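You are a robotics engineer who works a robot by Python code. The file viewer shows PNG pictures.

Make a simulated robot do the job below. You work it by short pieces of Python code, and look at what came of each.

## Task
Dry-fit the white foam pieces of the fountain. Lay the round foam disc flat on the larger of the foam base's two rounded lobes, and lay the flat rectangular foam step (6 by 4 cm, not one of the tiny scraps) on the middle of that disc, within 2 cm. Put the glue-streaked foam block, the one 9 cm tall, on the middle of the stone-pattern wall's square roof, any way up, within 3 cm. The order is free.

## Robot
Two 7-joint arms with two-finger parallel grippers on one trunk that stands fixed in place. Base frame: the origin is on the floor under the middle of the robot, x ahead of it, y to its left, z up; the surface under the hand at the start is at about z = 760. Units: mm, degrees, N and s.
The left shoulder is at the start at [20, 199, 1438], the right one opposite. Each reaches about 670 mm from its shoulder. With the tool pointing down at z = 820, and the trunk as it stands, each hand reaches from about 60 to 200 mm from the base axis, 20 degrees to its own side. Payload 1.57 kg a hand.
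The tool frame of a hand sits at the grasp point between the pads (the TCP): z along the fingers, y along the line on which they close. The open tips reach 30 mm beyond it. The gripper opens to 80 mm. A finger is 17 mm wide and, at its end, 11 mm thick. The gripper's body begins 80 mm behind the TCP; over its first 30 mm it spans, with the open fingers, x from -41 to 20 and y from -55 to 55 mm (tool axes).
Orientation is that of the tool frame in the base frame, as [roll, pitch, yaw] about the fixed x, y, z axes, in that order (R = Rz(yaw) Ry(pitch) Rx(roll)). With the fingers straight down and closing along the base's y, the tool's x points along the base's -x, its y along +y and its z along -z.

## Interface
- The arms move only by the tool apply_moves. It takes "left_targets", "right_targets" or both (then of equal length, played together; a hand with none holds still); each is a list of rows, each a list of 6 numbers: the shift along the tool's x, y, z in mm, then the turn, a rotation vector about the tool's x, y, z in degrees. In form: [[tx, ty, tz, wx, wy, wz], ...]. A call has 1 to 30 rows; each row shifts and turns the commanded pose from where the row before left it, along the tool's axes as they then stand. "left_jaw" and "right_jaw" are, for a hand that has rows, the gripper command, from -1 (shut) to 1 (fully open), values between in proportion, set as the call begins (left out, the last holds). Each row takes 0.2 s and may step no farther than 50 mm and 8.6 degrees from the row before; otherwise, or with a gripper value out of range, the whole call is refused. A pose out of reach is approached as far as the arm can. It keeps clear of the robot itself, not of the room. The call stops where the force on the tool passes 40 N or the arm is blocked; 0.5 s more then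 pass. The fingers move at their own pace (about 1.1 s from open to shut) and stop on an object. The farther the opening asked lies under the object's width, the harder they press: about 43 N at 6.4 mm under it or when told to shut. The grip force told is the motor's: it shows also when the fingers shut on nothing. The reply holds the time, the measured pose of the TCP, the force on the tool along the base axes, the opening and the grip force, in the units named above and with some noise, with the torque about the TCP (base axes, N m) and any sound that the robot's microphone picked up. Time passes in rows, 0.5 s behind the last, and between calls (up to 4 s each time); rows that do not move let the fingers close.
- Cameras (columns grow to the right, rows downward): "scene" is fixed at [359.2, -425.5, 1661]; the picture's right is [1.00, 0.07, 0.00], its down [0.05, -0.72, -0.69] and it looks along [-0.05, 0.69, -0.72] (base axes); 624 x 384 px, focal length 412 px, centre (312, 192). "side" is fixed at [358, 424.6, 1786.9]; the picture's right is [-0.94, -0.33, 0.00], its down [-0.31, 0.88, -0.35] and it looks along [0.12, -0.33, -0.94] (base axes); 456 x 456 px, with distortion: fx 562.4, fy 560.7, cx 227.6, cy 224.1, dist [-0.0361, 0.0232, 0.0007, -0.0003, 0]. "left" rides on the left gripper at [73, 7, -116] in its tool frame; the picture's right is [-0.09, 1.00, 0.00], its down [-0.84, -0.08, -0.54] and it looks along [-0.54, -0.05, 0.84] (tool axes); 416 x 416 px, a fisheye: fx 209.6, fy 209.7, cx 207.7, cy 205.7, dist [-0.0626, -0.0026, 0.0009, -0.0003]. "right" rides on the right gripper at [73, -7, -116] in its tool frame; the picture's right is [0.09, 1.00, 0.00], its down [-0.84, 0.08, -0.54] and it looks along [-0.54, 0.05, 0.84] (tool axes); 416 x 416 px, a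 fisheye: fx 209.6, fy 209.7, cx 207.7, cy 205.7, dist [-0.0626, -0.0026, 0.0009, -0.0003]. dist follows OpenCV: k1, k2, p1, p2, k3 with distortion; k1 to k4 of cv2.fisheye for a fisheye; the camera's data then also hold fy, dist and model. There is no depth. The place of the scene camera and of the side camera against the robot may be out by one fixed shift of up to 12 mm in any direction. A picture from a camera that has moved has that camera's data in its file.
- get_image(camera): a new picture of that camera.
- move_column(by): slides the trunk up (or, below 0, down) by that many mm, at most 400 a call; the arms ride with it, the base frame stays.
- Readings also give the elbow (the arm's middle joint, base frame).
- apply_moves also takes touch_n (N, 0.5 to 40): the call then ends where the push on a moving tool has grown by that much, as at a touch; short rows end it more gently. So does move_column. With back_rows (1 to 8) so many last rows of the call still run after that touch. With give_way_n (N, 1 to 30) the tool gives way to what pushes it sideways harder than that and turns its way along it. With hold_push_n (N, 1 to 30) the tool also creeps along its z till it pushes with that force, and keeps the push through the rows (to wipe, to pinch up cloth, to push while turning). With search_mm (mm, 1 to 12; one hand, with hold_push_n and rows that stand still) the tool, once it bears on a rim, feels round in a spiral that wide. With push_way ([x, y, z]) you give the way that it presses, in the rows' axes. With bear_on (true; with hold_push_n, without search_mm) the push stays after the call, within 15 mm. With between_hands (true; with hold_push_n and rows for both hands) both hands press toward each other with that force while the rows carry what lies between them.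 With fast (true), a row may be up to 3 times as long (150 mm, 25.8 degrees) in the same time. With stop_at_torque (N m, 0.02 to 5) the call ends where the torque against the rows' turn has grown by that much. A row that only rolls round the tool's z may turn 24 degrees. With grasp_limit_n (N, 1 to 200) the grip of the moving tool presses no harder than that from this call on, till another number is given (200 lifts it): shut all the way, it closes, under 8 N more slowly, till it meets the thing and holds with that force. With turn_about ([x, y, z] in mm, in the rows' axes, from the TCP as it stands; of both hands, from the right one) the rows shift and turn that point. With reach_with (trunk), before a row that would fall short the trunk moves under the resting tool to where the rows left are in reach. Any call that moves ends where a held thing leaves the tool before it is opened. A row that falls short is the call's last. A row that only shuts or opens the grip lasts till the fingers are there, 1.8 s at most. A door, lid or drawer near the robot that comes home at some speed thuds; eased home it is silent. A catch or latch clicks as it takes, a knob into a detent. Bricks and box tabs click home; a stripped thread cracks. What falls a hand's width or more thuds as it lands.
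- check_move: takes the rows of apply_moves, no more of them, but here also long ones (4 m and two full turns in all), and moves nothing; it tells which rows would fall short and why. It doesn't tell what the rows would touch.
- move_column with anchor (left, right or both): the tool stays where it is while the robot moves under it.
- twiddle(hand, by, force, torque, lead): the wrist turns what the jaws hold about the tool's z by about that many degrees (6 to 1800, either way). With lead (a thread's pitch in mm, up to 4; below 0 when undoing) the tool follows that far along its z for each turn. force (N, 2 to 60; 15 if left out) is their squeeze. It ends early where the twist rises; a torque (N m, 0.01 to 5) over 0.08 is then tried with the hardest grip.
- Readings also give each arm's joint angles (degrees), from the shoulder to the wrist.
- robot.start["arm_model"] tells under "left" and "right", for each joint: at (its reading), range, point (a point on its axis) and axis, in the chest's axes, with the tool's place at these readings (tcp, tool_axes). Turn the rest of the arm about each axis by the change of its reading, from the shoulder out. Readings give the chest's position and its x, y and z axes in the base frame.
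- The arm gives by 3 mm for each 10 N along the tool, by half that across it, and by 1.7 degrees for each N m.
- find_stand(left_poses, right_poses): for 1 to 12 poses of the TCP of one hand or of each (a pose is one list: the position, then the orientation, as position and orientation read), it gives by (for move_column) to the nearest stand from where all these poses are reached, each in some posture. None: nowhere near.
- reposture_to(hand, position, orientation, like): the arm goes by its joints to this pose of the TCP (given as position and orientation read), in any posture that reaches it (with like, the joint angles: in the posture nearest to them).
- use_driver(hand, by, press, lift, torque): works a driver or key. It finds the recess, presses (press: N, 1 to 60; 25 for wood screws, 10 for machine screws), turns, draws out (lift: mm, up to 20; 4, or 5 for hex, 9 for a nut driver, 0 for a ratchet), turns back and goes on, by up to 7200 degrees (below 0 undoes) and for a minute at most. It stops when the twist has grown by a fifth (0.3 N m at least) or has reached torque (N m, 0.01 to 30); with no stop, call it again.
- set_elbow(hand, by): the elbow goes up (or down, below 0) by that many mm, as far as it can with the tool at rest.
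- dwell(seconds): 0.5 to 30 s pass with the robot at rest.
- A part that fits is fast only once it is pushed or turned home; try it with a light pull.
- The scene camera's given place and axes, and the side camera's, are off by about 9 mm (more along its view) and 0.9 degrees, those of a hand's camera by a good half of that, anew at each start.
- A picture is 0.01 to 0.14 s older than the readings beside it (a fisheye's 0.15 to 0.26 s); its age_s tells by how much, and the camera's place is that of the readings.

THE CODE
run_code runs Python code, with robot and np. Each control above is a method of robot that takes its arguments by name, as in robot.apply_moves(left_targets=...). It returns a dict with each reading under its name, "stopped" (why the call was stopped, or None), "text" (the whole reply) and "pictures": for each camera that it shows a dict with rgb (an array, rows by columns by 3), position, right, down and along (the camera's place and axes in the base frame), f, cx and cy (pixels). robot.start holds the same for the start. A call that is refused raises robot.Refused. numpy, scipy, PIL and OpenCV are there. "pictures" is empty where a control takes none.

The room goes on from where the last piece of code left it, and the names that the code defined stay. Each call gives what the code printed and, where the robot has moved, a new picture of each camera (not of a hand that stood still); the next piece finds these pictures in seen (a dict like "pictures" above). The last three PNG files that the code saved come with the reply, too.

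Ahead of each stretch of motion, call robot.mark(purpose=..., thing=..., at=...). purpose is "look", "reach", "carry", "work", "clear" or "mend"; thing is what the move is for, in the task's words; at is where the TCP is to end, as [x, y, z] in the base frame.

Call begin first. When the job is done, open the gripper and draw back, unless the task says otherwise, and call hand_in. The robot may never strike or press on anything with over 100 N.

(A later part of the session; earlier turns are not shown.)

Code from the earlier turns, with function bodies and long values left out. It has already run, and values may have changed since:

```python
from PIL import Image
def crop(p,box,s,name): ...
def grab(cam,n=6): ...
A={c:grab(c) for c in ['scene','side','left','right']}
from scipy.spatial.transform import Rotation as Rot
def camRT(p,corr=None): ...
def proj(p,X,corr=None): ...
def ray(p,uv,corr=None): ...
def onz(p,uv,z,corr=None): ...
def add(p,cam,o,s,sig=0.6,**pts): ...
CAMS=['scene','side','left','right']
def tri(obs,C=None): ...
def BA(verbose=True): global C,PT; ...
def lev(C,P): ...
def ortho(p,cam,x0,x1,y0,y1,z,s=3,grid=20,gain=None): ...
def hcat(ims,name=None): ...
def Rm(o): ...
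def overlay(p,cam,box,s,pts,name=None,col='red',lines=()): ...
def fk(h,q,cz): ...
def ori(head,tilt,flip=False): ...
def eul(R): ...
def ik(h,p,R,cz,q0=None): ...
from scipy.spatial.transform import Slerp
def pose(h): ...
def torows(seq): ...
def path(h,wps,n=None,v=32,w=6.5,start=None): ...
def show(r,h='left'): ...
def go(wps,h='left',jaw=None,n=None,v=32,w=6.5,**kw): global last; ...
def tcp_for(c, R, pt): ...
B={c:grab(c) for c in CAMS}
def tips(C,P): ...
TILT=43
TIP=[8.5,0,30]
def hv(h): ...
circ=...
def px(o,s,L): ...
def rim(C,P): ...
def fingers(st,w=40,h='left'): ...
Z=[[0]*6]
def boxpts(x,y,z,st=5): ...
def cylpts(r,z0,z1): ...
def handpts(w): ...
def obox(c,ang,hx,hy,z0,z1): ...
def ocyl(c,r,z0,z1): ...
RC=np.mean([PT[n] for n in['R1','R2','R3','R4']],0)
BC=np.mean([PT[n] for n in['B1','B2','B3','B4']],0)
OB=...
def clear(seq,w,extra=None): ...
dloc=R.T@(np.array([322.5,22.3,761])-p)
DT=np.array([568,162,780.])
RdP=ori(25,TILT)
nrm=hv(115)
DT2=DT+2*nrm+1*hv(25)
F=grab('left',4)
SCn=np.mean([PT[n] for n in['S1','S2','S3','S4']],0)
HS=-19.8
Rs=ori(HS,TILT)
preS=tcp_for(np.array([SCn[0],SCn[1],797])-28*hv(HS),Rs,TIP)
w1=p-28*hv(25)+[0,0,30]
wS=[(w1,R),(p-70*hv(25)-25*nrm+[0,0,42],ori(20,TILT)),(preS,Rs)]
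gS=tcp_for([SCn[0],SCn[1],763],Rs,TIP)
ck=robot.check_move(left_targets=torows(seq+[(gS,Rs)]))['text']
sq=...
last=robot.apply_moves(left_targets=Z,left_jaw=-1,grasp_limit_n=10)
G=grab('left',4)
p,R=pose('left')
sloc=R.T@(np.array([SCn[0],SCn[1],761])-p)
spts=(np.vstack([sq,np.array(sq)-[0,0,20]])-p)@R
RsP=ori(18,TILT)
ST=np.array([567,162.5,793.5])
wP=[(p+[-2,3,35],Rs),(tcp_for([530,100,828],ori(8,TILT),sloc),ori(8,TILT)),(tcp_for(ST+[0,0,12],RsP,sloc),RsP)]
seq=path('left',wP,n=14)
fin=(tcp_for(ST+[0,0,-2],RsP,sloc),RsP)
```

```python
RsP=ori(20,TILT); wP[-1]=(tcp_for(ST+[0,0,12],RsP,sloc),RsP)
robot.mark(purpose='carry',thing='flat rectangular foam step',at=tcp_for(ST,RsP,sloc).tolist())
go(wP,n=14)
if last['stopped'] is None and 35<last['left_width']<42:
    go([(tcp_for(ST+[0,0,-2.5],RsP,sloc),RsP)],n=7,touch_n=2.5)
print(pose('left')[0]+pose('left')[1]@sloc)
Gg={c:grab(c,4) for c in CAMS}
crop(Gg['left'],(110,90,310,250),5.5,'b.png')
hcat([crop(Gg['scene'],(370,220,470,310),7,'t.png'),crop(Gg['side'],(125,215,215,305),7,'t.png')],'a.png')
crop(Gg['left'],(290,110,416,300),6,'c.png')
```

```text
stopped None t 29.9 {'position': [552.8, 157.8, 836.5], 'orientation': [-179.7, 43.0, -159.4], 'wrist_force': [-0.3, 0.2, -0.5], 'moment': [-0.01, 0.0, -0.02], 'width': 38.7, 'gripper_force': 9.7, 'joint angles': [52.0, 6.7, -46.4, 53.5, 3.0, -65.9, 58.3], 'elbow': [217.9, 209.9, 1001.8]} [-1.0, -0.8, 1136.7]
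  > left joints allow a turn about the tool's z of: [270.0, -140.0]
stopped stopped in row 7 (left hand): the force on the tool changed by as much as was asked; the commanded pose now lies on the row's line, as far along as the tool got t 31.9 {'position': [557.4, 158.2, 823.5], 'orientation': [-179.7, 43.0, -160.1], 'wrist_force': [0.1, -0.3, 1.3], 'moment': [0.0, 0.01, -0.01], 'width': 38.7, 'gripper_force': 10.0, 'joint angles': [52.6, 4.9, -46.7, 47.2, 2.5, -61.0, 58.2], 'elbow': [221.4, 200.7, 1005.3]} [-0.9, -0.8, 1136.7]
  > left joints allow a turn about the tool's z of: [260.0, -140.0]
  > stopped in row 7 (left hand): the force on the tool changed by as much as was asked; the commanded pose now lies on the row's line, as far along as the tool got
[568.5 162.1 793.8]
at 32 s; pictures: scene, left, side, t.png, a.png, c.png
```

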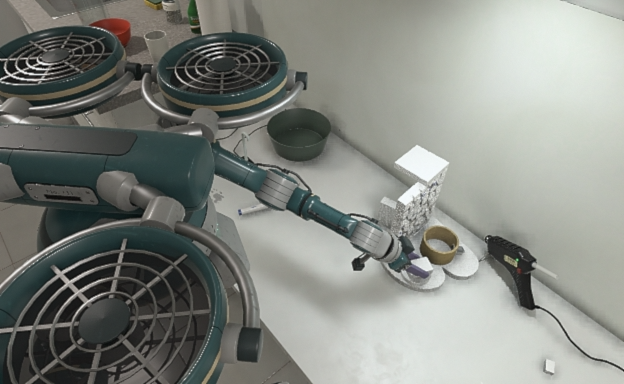

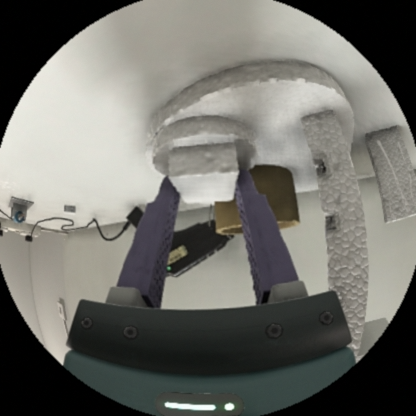

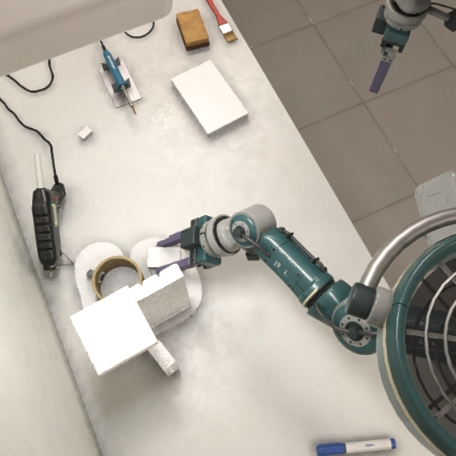

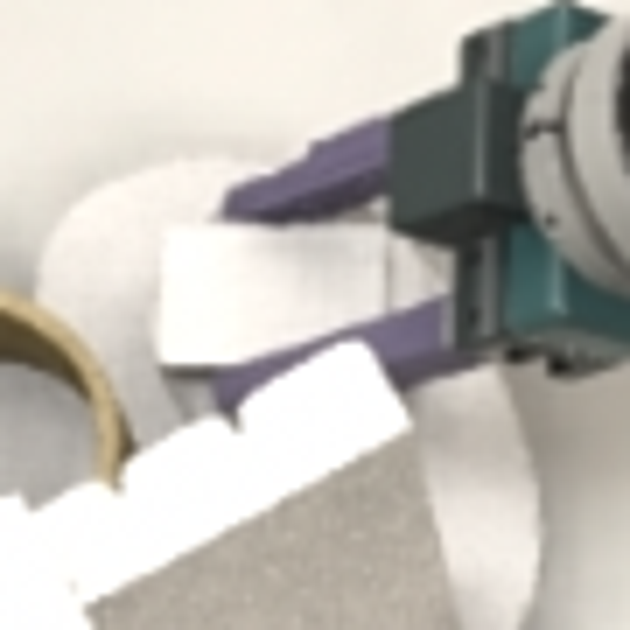

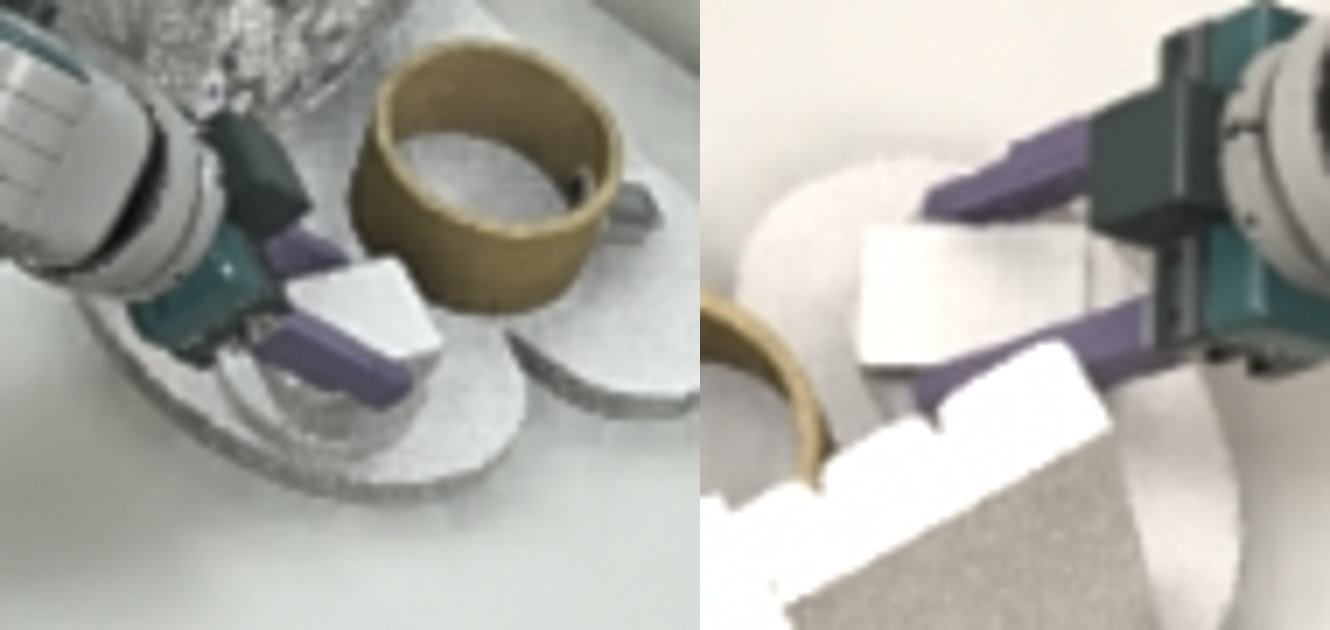

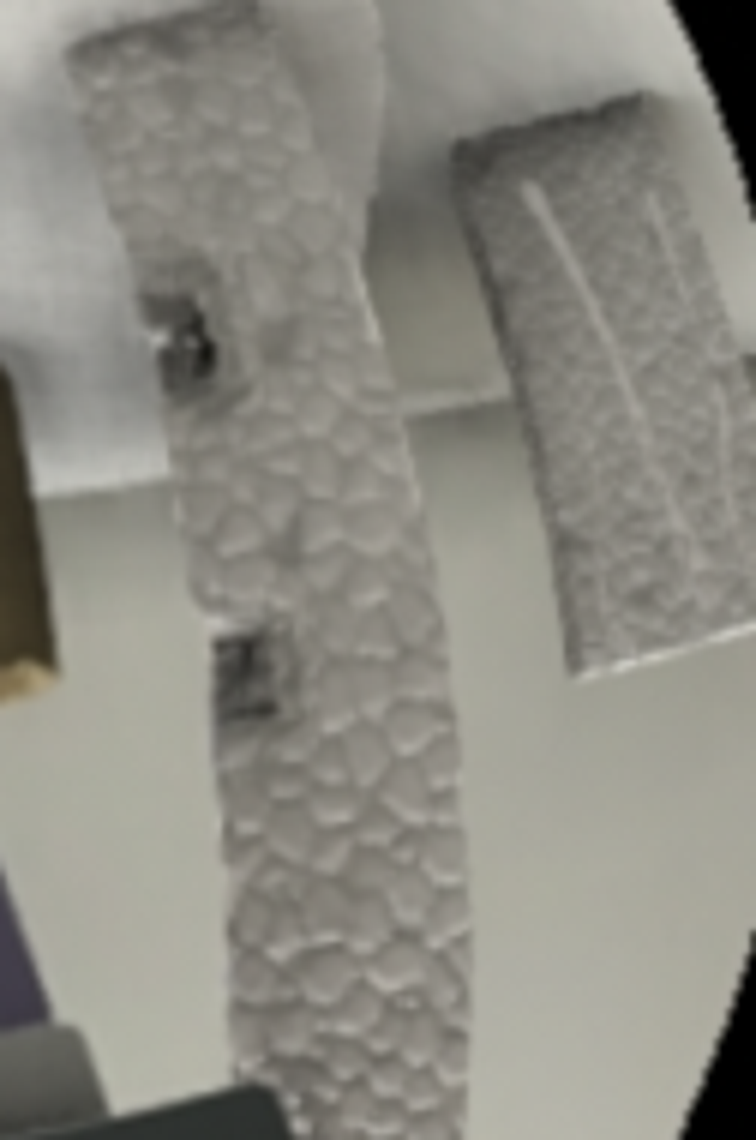

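```python
for z in(820,850,880):
    q=onz(Gg['scene'],[(266,126),(331,126),(298,108),(298,147)],z,C['scene']); q2=onz(A['left'],[(323,95),(378,115),(346,74),(358,140)],z,C['left']); print(z,q[:,:2].ravel(),q2[:,:2].ravel())
OB['stack']=ocyl((567,162),38,780,794); OB['step']=obox((568,162),20,30,20,793,814)
HB=-29.5; TB=52; Rb=ori(HB,TB); p,R=pose('left')
gB=np.array([BC[0],BC[1],834])-10*hv(HB); preB=gB-58*hv(HB)+[0,0,14]
wB=[(p-30*hv(20)+[0,0,28],R),(p-105*hv(20)+[0,0,48],ori(16,45)),(np.array([410,235,872]),ori(-8,49)),(preB,Rb)]
seq=path('left',wB,n=18); seq2=path('left',[(gB,Rb)],start=seq[-1])
print(clear(seq,56),clear(seq2,56))
Rr2=ori(0,TB); bloc=Rb.T@(np.array([BC[0],BC[1],761])-gB)
rest=[(gB,Rb),(gB+[0,0,15],Rb),(gB-70*hv(HB)+[0,0,70],Rb),(gB-70*hv(HB)+[0,0,260],ori(-20,TB)),(tcp_for(RC+[0,0,15],Rr2,bloc),Rr2),(tcp_for(RC,Rr2,bloc),Rr2)]
print(robot.check_move(left_targets=torows(seq+rest))['text'])
print(np.array([q+Q@[102,7,-125] for q,Q in seq[-6:]]))
```

```text
820 [104.1 669.1 321.2 689.5 199.2 781.9 223.3 571.3] [204.5 528.8 224.1 766.  123.4 614.8 321.8 675. ]
850 [113.  630.4 322.4 650.1 204.7 739.3 227.9 536. ] [204.  510.7 222.4 733.5 127.8 591.6 314.2 648.1]
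880 [121.9 591.7 323.6 610.7 210.3 696.6 232.6 500.8] [203.5 492.7 220.7 701.1 132.2 568.3 306.6 621.2]
{'wall': (14.2, 0), 'roof': (102.4, 15), 'ring': (21.8, 0), 'block': (15.3, 15), 'lobe': (15.6, 0), 'table': (34.6, 0), 'stack': (1.6, 0), 'step': (7.9, 1)} {'wall': (39.8, 4), 'roof': (72.6, 4), 'ring': (95.0, 4), 'block': (16.0, 3), 'lobe': (55.7, 4), 'table': (47.8, 4), 'stack': (109.2, 4), 'step': (122.1, 4)}
every row is in reach
[[257.4 320.1 871.6]
 [264.1 352.5 866.3]
 [273.6 384.8 859.7]
 [286.5 417.  852.4]
 [297.  438.4 847.2]
 [303.  449.1 844.6]]
at 32 s; pictures: scene, side
```

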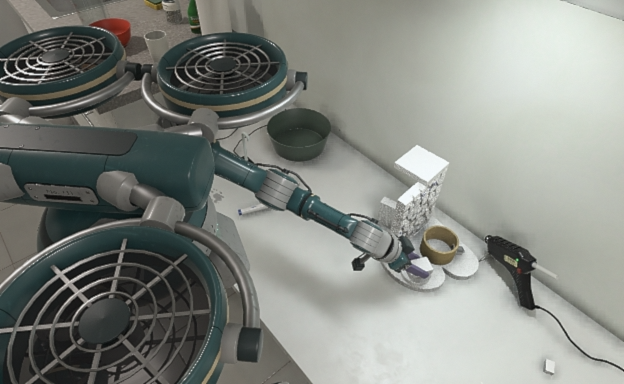

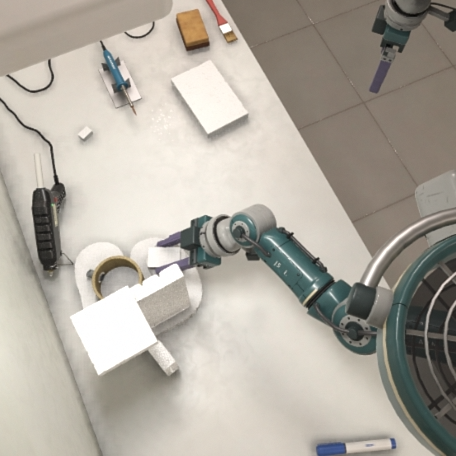

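```python
preB=gB-64*hv(HB)+[0,0,14]; wB[-1]=(preB,Rb)
robot.mark(purpose='clear',thing='flat rectangular foam step',at=wB[1][0].tolist())
last=robot.apply_moves(left_targets=Z,left_jaw=0.4); show(last)
if last['left_width']>50:
    robot.mark(purpose='reach',thing='glue-streaked foam block',at=gB.tolist())
    go(wB,n=18)
Hh={c:grab(c,4) for c in CAMS}; SH=last
def blk(c,a,z0,z1,hx=22.5,hy=11):
    q=[np.array([c[0],c[1],0])+sx*hx*hv(a)+sy*hy*hv(a+90) for sx,sy in[(-1,-1),(1,-1),(1,1),(-1,1),(-1,-1)]]
    return [[x+[0,0,z] for x in q] for z in(z0,z1)]+[[x+[0,0,z0],x+[0,0,z1]] for x in q[:4]]
L=fingers(SH,last['left_width']/2)+blk(BC,HB,761,851)
overlay(Hh['left'],'left',(100,70,320,310),4.6,{},'b.png',lines=L)
hcat([overlay(Hh['scene'],'scene',(320,150,420,250),7,{},lines=L),overlay(Hh['side'],'side',(130,320,230,420),7,{},lines=L)],'c.png')
hcat([ortho(Hh[c],c,490,650,90,250,813.5,4.2) for c in('scene','side')],'a.png')
```

```text
stopped None t 32.7 {'position': [556.6, 159.0, 822.7], 'orientation': [-179.7, 43.0, -160.1], 'wrist_force': [-0.5, -0.6, -0.2], 'mean force': [-0.18, -0.12, 0.05], 'moment': [-0.01, 0.02, 0.0], 'width': 55.7, 'gripper_force': 0.0, 'joint angles': [52.3, 5.2, -46.7, 48.0, 2.4, -61.4, 58.3], 'elbow': [223.2, 201.7, 1004.7]} [-1.0, -0.8, 1136.7]
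  > left joints allow a turn about the tool's z of: [260.0, -140.0]
stopped None t 36.9 {'position': [435.9, 364.7, 849.0], 'orientation': [179.6, 52.0, 150.4], 'wrist_force': [-0.1, -0.4, -0.8], 'moment': [-0.03, -0.01, 0.01], 'width': 55.7, 'gripper_force': 0.1, 'joint angles': [25.0, 68.0, -39.3, 73.8, 119.8, -34.4, -61.2], 'elbow': [82.3, 413.0, 1053.0]} [-0.4, 1.0, 1137.0]
  > left joints allow a turn about the tool's z of: [110.0, -260.0]
at 37 s; pictures: scene, left, side, b.png, c.png, a.png
```

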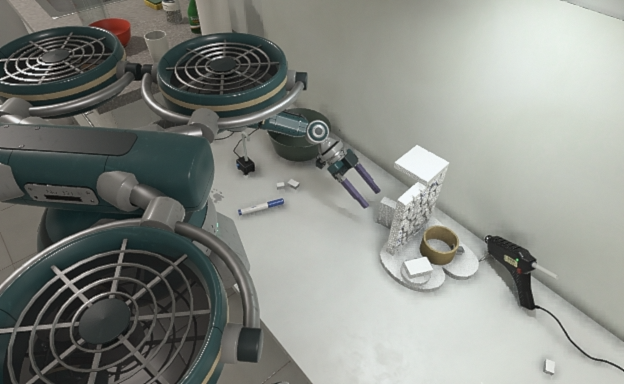

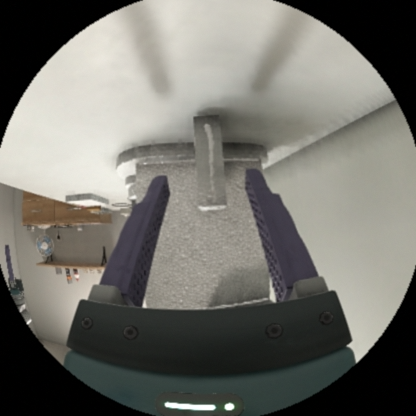

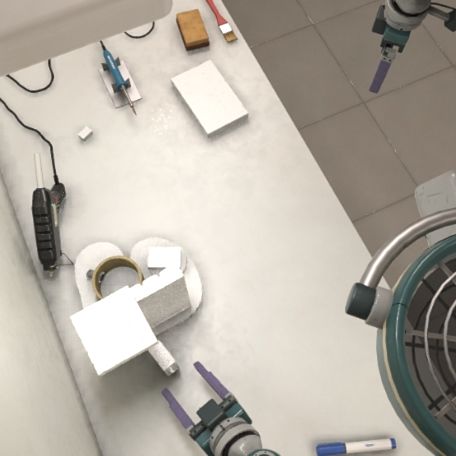

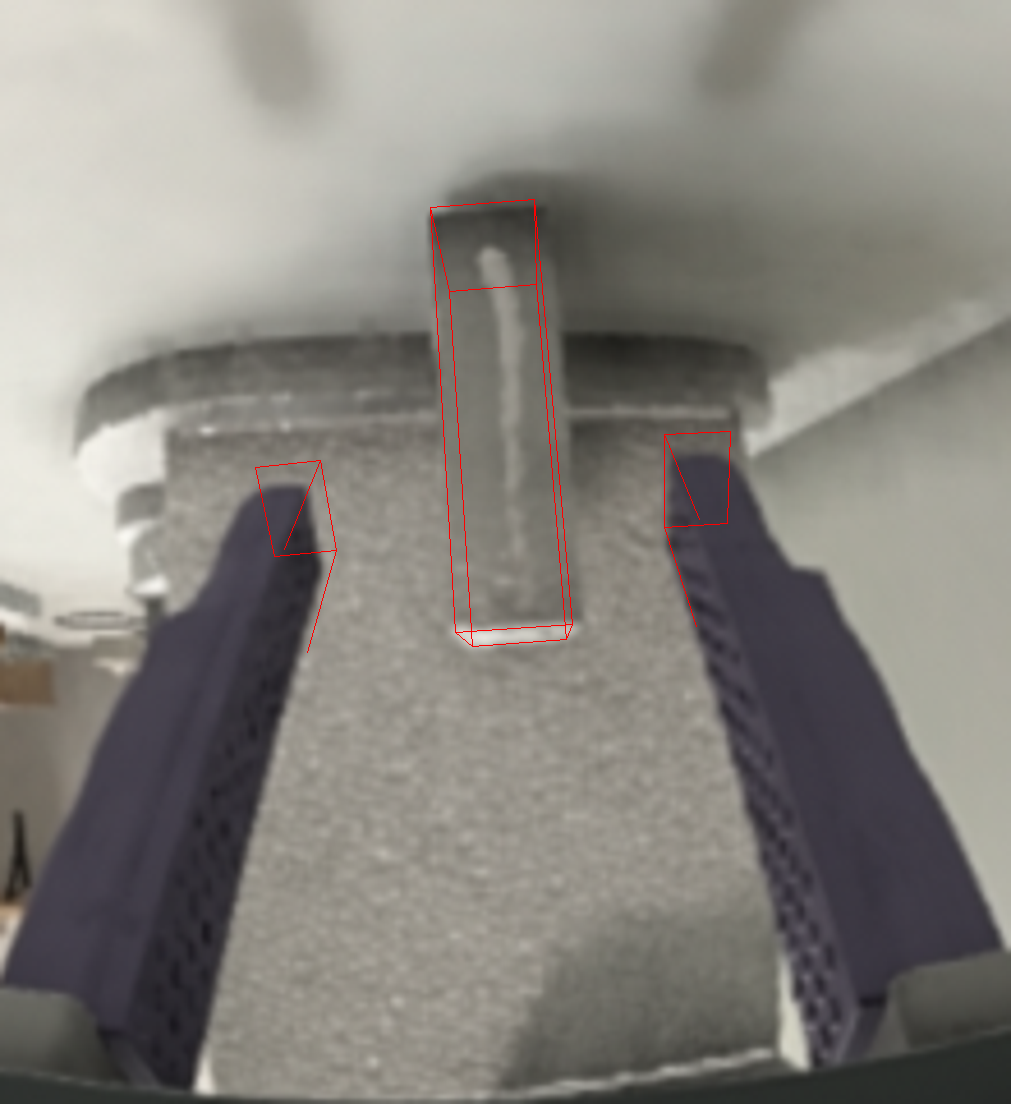

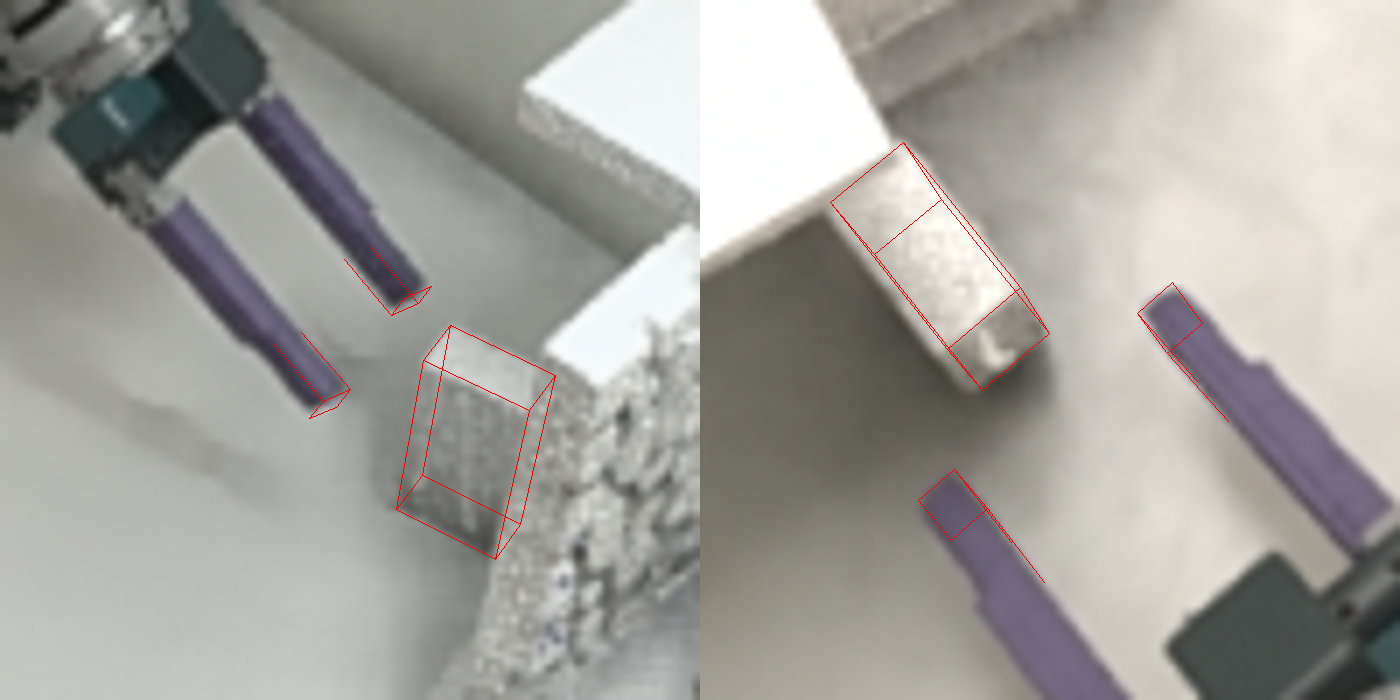

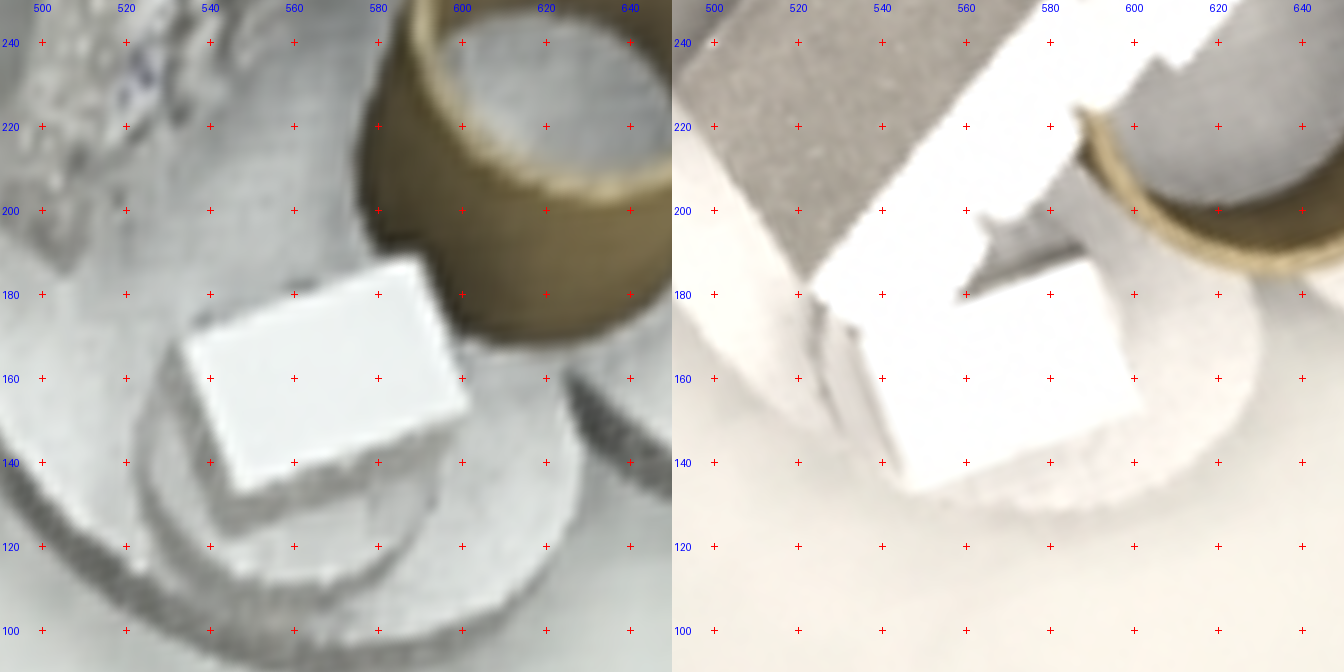

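```python
gB2=gB+1.3*Rb[:,1]+1*hv(HB)
go([(gB2,Rb)],n=6,jaw=0.05)
Ii=grab('left',3); crop(Ii,(100,50,320,310),4,'a.png')
if last['stopped'] is None and abs((pose('left')[0]-gB2)@Rb[:,1])<2.5:
    last=robot.apply_moves(left_targets=Z,left_jaw=-1,grasp_limit_n=10); show(last)
SG3=last; G3=grab('left',4); crop(G3,(100,50,320,310),4,'b.png')
```

```text
stopped None t 38.5 {'position': [490.2, 336.3, 834.8], 'orientation': [179.8, 52.0, 150.3], 'wrist_force': [0.1, 0.6, 0.3], 'moment': [-0.04, 0.01, -0.04], 'width': 43.5, 'gripper_force': 0.1, 'joint angles': [39.5, 52.1, -43.8, 56.4, 109.5, -39.1, -60.5], 'elbow': [133.2, 375.2, 1022.8]} [-0.4, 1.0, 1137.0]
  > left joints allow a turn about the tool's z of: [110.0, -250.0]
stopped None t 40.3 {'position': [490.2, 336.8, 834.8], 'orientation': [179.8, 52.0, 150.4], 'wrist_force': [-0.3, -0.5, -0.2], 'mean force': [0.0, 0.16, 0.01], 'moment': [0.0, 0.01, 0.01], 'width': 24.3, 'gripper_force': 7.0, 'joint angles': [39.5, 52.0, -43.7, 56.3, 109.5, -39.2, -60.6], 'elbow': [133.2, 375.2, 1022.8]} [-0.4, 1.0, 1137.0]
  > left joints allow a turn about the tool's z of: [110.0, -250.0]
at 40 s; pictures: scene, left, side, a.png, b.png
```

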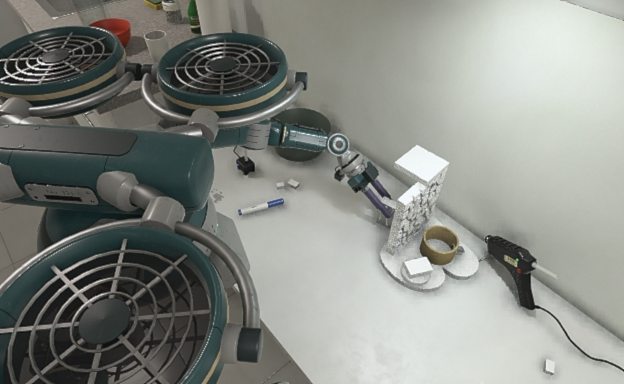

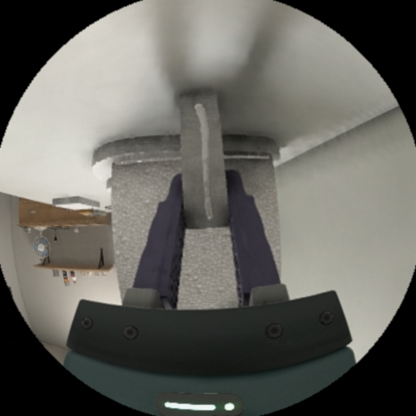

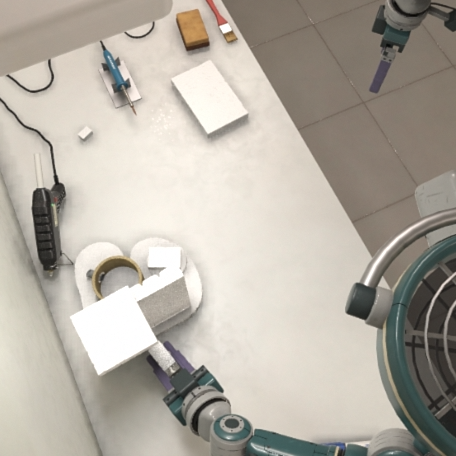

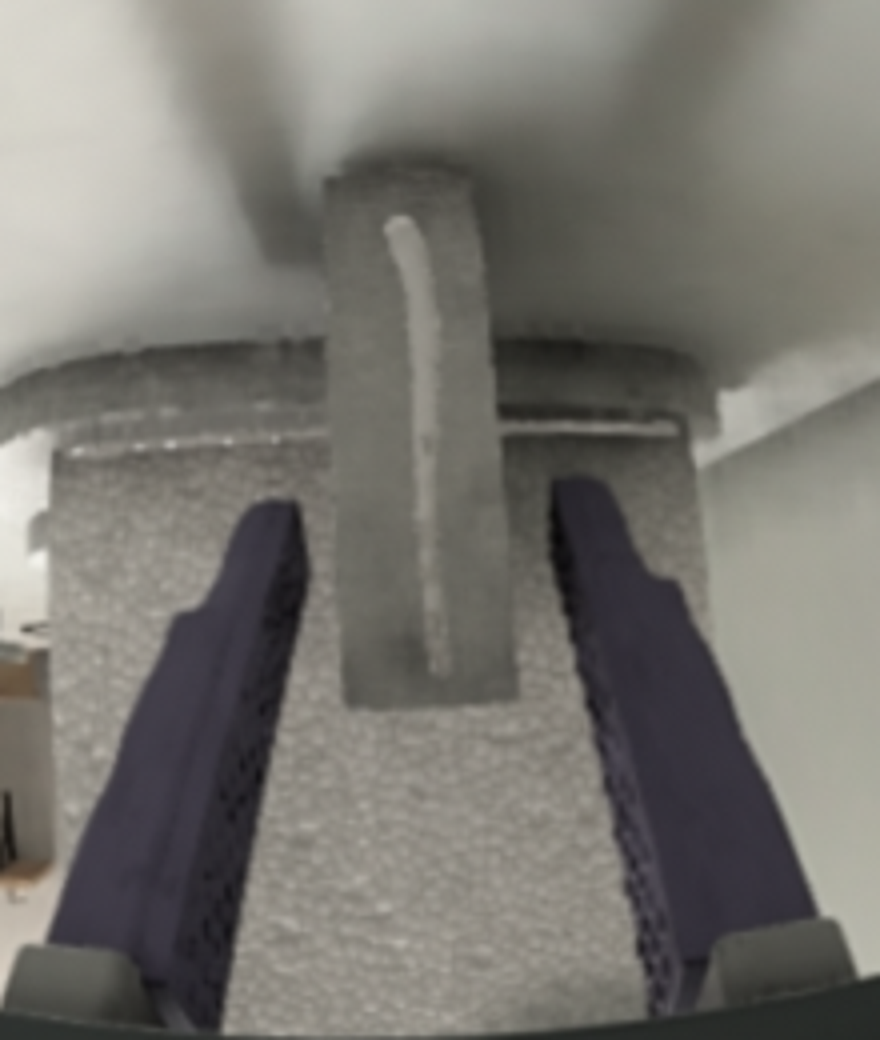

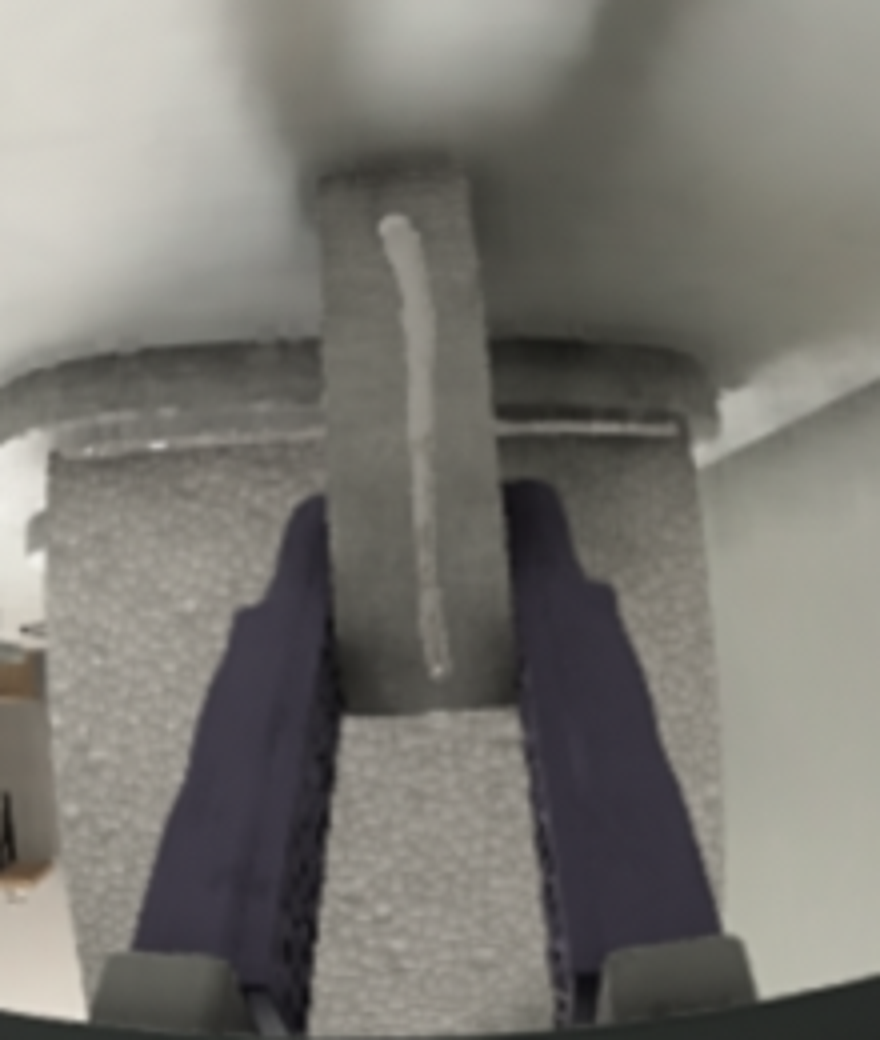

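```python
p,R=pose('left'); bc=np.array([BC[0],BC[1],761]); bloc=R.T@(bc-p); bloc[1]=0; bc=p+R@bloc
q=boxpts((-23,23),(-13,13),(0,90)); bpts=((bc+np.outer(q[:,0],hv(HB))+np.outer(q[:,1],hv(HB+90))+np.outer(q[:,2],[0,0,1]))-p)@R
OB.pop('block',None); HR=-15; Rr2=ori(HR,TB); RT=RC+2*hv(-40)
wR=[(p-18*hv(HB)+[0,0,22],Rb),(p-75*hv(HB)+[0,0,105],Rb),(p-75*hv(HB)+[0,0,230],ori(-24,TB)),(p-25*hv(HB)+[0,0,275],ori(-19,TB)),(tcp_for(RT+[0,0,13],Rr2,bloc),Rr2)]
seq=path('left',wR,n=20); cl=clear(seq,25,bpts); print(cl)
ck=robot.check_move(left_targets=torows(seq+[(tcp_for(RT,Rr2,bloc),Rr2)]))['text']; print(ck)
if 'short' not in ck and cl['roof'][0]>11 and cl['wall'][0]>20:
    print(clear(seq[:-3],25,bpts)['roof'])
    robot.mark(purpose='carry',thing='glue-streaked foam block',at=tcp_for(RT,Rr2,bloc).tolist())
    go(wR,n=20)
    Jj={c:grab(c,4) for c in CAMS}; SJ=last; p,R=pose('left'); b=p+R@bloc; print(b)
    L=blk(b,HR,b[2],b[2]+90,hy=12.5)+[[PT[n] for n in['R1','R2','R3','R4','R1']]]
    overlay(Jj['left'],'left',(90,10,320,260),4.4,{'RC':RC},'b.png',lines=L)
    hcat([overlay(Jj['scene'],'scene',(375,100,475,200),7,{'RC':RC},lines=L),overlay(Jj['side'],'side',(60,275,170,385),6.4,{'RC':RC},lines=L)],'c.png')
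```

```text
{'wall': (28.0, 20), 'roof': (12.9, 20), 'ring': (90.7, 0), 'lobe': (51.3, 0), 'table': (0.0, 0), 'stack': (118.3, 0), 'step': (134.0, 0)}
every row is in reach
(34.0, 14)
stopped None t 44.8 {'position': [547.6, 336.5, 1083.1], 'orientation': [-179.6, 51.9, 165.0], 'wrist_force': [0.3, -0.1, -0.1], 'moment': [-0.01, 0.02, -0.01], 'width': 24.3, 'gripper_force': 7.0, 'joint angles': [75.4, 48.9, -39.1, 64.1, 71.4, -68.9, -11.4], 'elbow': [186.6, 366.2, 1115.2]} [-0.4, 1.0, 1137.3]
  > left joints allow a turn about the tool's z of: [160.0, -190.0]
[ 558.   333.3 1009.3]
at 45 s; pictures: scene, left, side, b.png, c.png
```

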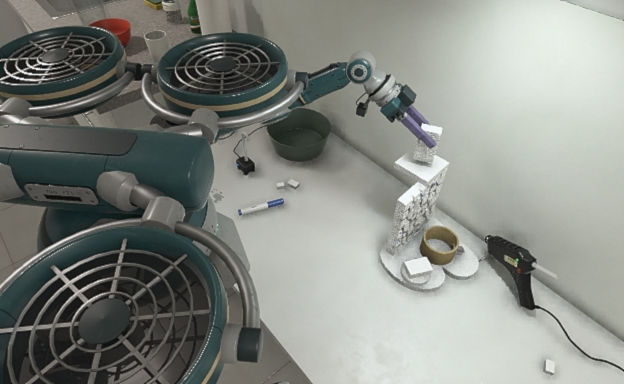

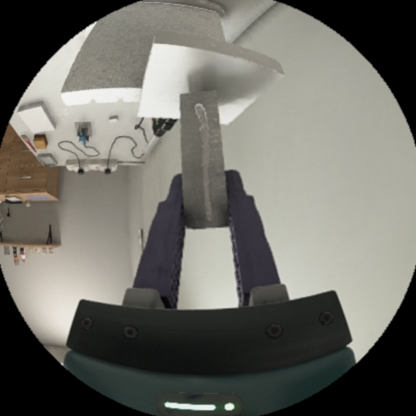

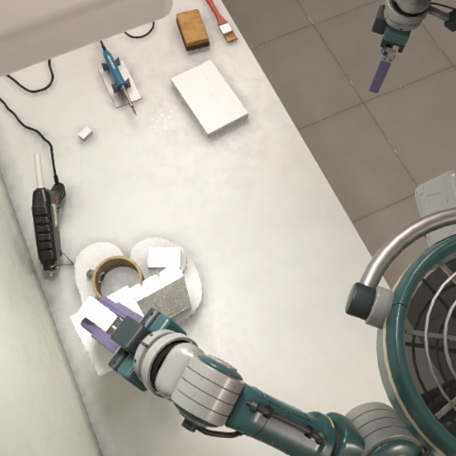

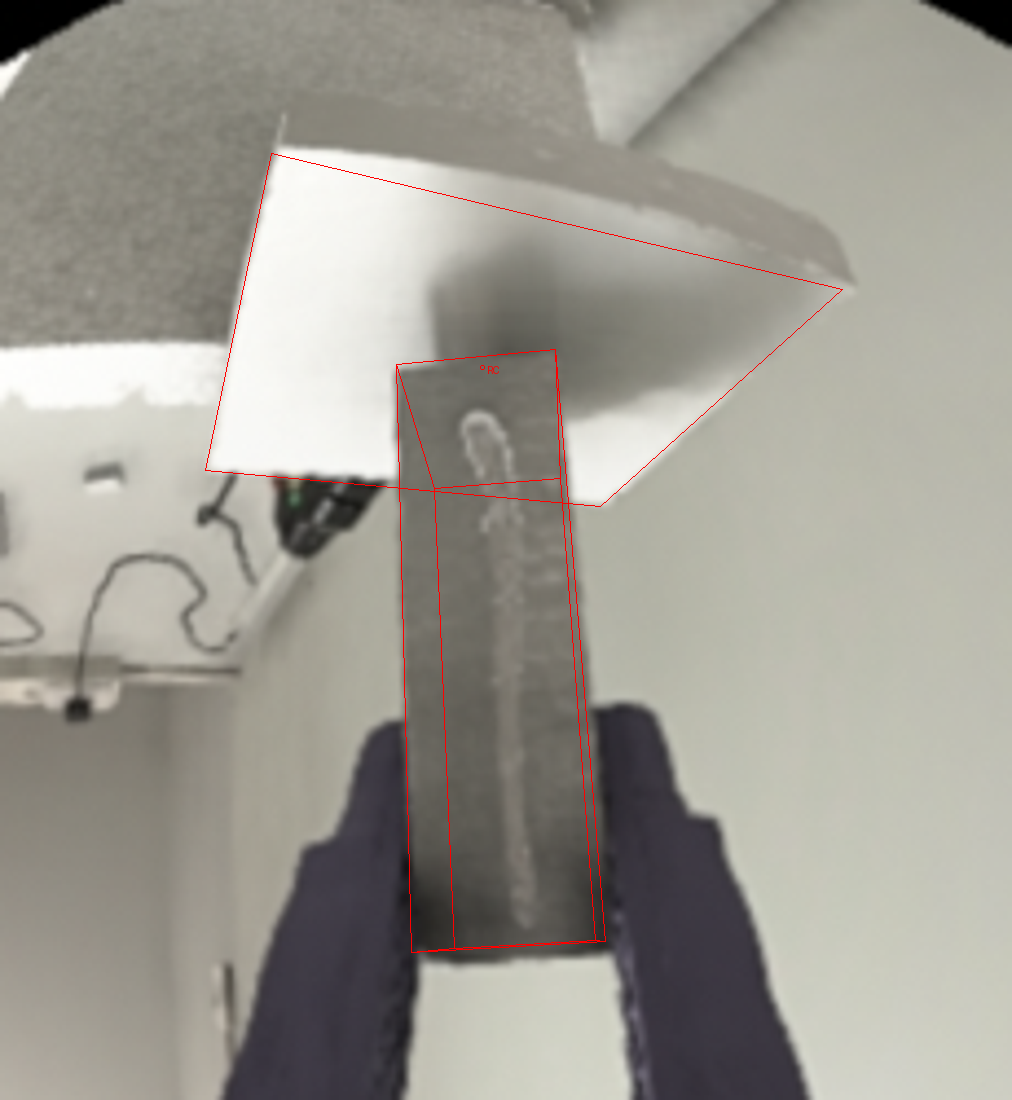

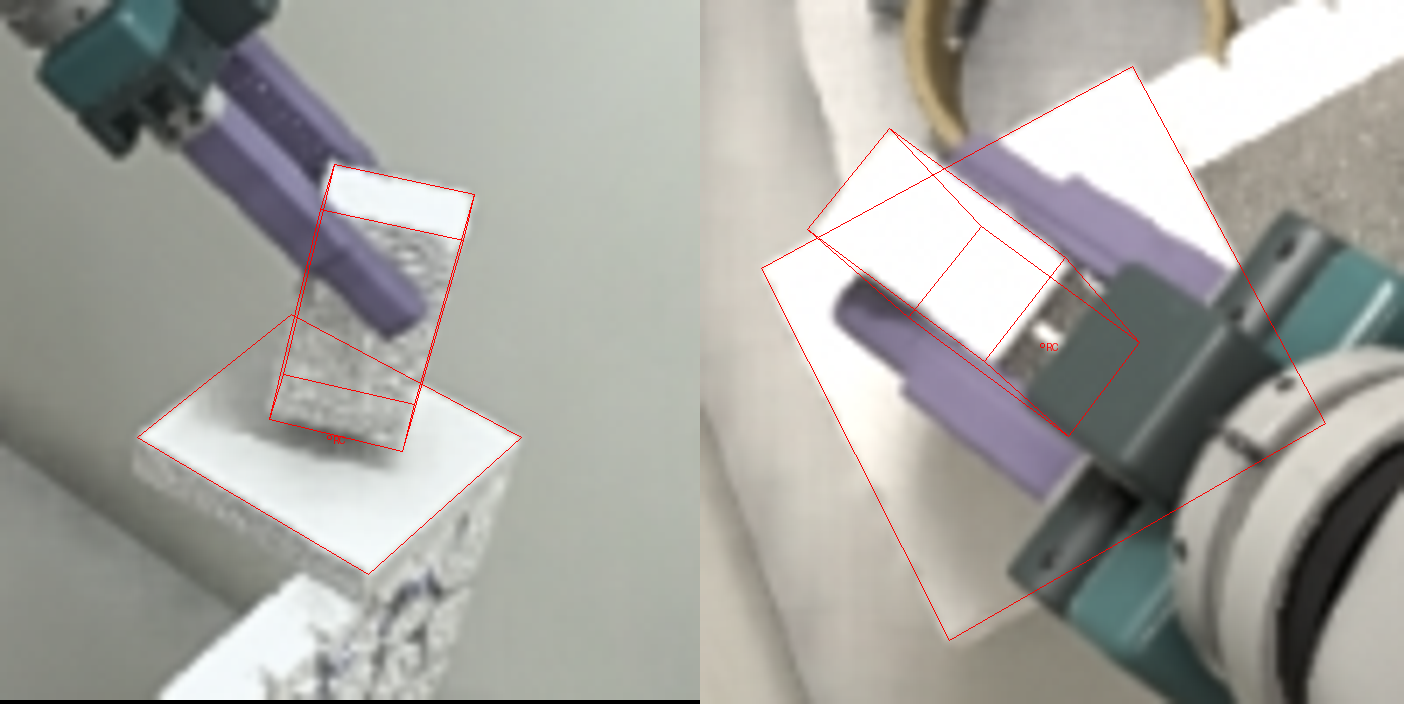

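```python
p,R=pose('left'); dz=np.cumsum([0,3,3,2.2,1.4,1,0.8,0.7,0.6,0.6,0.6,0.6])
sl=Slerp([0,1],Rot.from_matrix([R,Rr2]))
b0=p+R@bloc
seq=[(lambda Q:(tcp_for(b0-[0,0,d],Q,bloc),Q))(sl(min(1,d/8)).as_matrix()) for d in dz]
last=robot.apply_moves(left_targets=torows(seq),touch_n=1.5); show(last)
Kk={c:grab(c,4) for c in CAMS}; p,R=pose('left'); b=p+R@bloc; print(b)
L=[[PT[n] for n in['R1','R2','R3','R4','R1']]]
overlay(Kk['left'],'left',(90,10,320,260),4.4,{'RC':RC},'b.png',lines=L)
hcat([overlay(Kk['scene'],'scene',(375,100,475,200),7,{'RC':RC},lines=L),overlay(Kk['side'],'side',(60,275,170,385),6.4,{'RC':RC},lines=L)],'c.png')
```

```text
stopped None t 47.5 {'position': [548.0, 336.5, 1068.4], 'orientation': [179.6, 51.8, 165.0], 'wrist_force': [-0.5, 0.0, 1.3], 'moment': [0.01, -0.07, -0.03], 'width': 24.3, 'gripper_force': 6.9, 'joint angles': [72.6, 49.5, -39.2, 66.1, 70.5, -66.7, -10.1], 'elbow': [185.9, 368.7, 1106.8]} [-0.3, 1.1, 1137.3]
  > left joints allow a turn about the tool's z of: [160.0, -240.0]
[558.5 334.1 994.6]
at 48 s; pictures: scene, left, side, b.png, c.png
```

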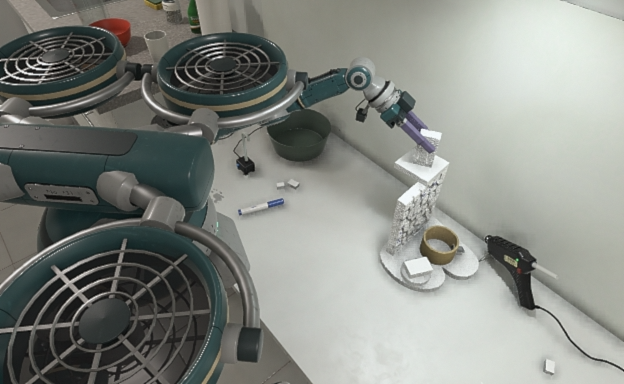

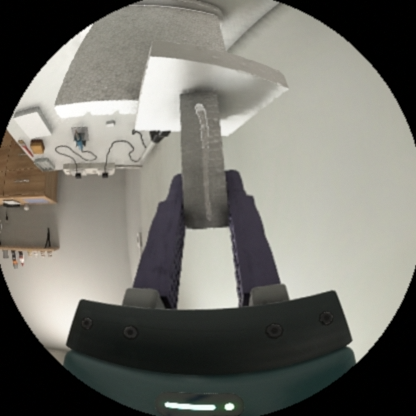

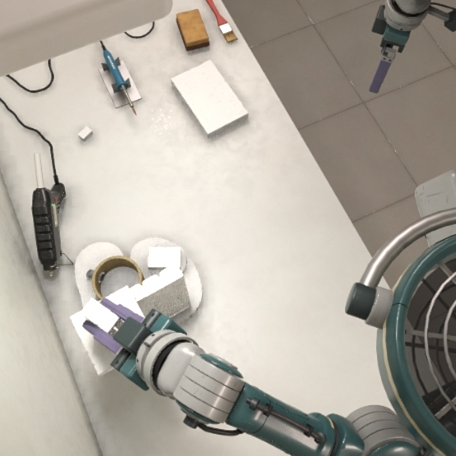

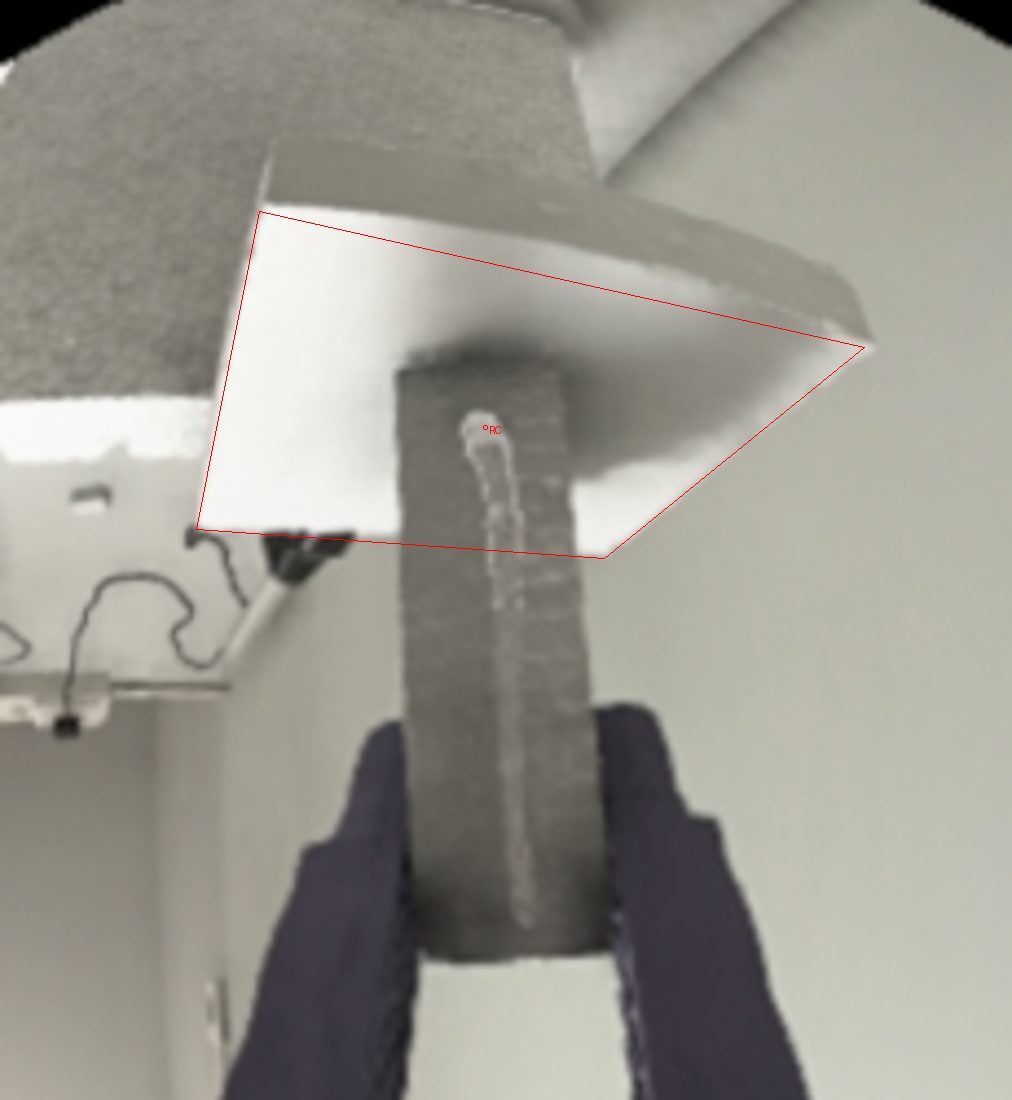

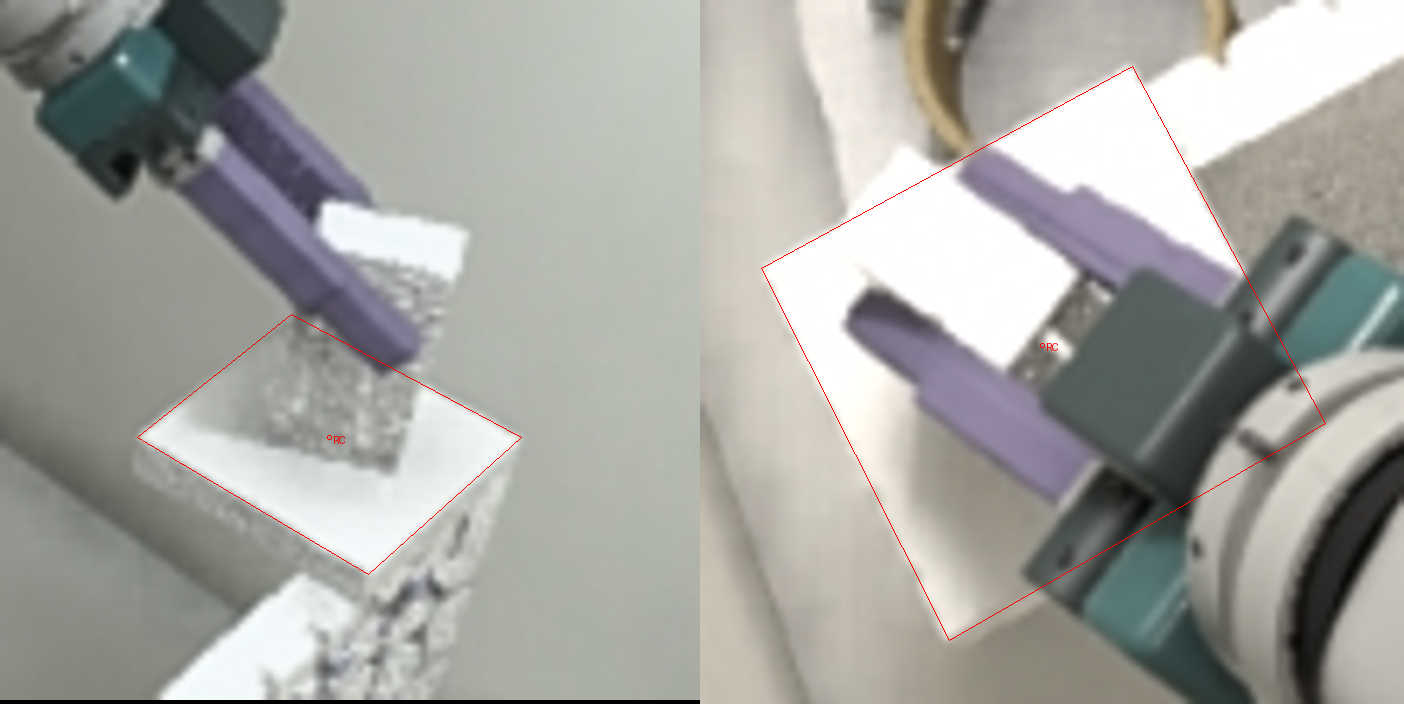

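```python
p,R=pose('left'); out=p-135*hv(HR)+[0,0,20]
ck=robot.check_move(left_targets=torows(path('left',[(out,R)],n=8)))['text']; print(ck)
robot.mark(purpose='clear',thing='glue-streaked foam block',at=out.tolist())
last=robot.apply_moves(left_targets=Z,left_jaw=1); show(last)
if 'short' not in ck and last['left_width']>50: go([(out,R)],n=8)
Ll={c:grab(c,4) for c in CAMS}
L=blk(RC,HR,997,1087,hy=12.5)+[[PT[n] for n in['R1','R2','R3','R4','R1']],circ([565.5,161],37.5,793.5)]
hcat([overlay(Ll['scene'],'scene',(365,115,495,305),5,{},lines=L),overlay(Ll['side'],'side',(55,225,215,385),5.5,{},lines=L)],'c.png')
crop(Ll['left'],(90,50,330,290),4,'b.png')
hcat([Image.fromarray(np.clip(np.abs(Ll[c]['rgb'].astype(int)-B[c]['rgb'].astype(int))*3,0,255).astype(np.uint8)) for c in('scene','side')],'a.png')
```

```text
every row is in reach
stopped None t 48.9 {'position': [547.9, 336.7, 1068.1], 'orientation': [179.6, 51.8, 165.0], 'wrist_force': [-0.2, 1.0, 0.9], 'mean force': [0.12, -0.01, 0.38], 'moment': [0.02, 0.0, 0.02], 'width': 79.9, 'gripper_force': 0.0, 'joint angles': [72.6, 49.5, -39.2, 66.1, 70.5, -66.6, -10.1], 'elbow': [185.9, 368.7, 1106.8]} [-0.4, 1.0, 1137.3]
  > left joints allow a turn about the tool's z of: [160.0, -240.0]
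stopped None t 50.9 {'position': [419.4, 370.1, 1087.5], 'orientation': [179.6, 51.9, 164.9], 'wrist_force': [0.6, 0.0, 0.4], 'moment': [-0.04, -0.01, -0.03], 'width': 79.9, 'gripper_force': 0.0, 'joint angles': [48.7, 87.6, -28.1, 102.1, 93.2, -58.6, -0.8], 'elbow': [51.6, 438.9, 1140.5]} [-0.4, 1.0, 1137.3]
  > left joints allow a turn about the tool's z of: [170.0, -170.0]
at 51 s; pictures: scene, left, side, c.png, b.png, a.png
```

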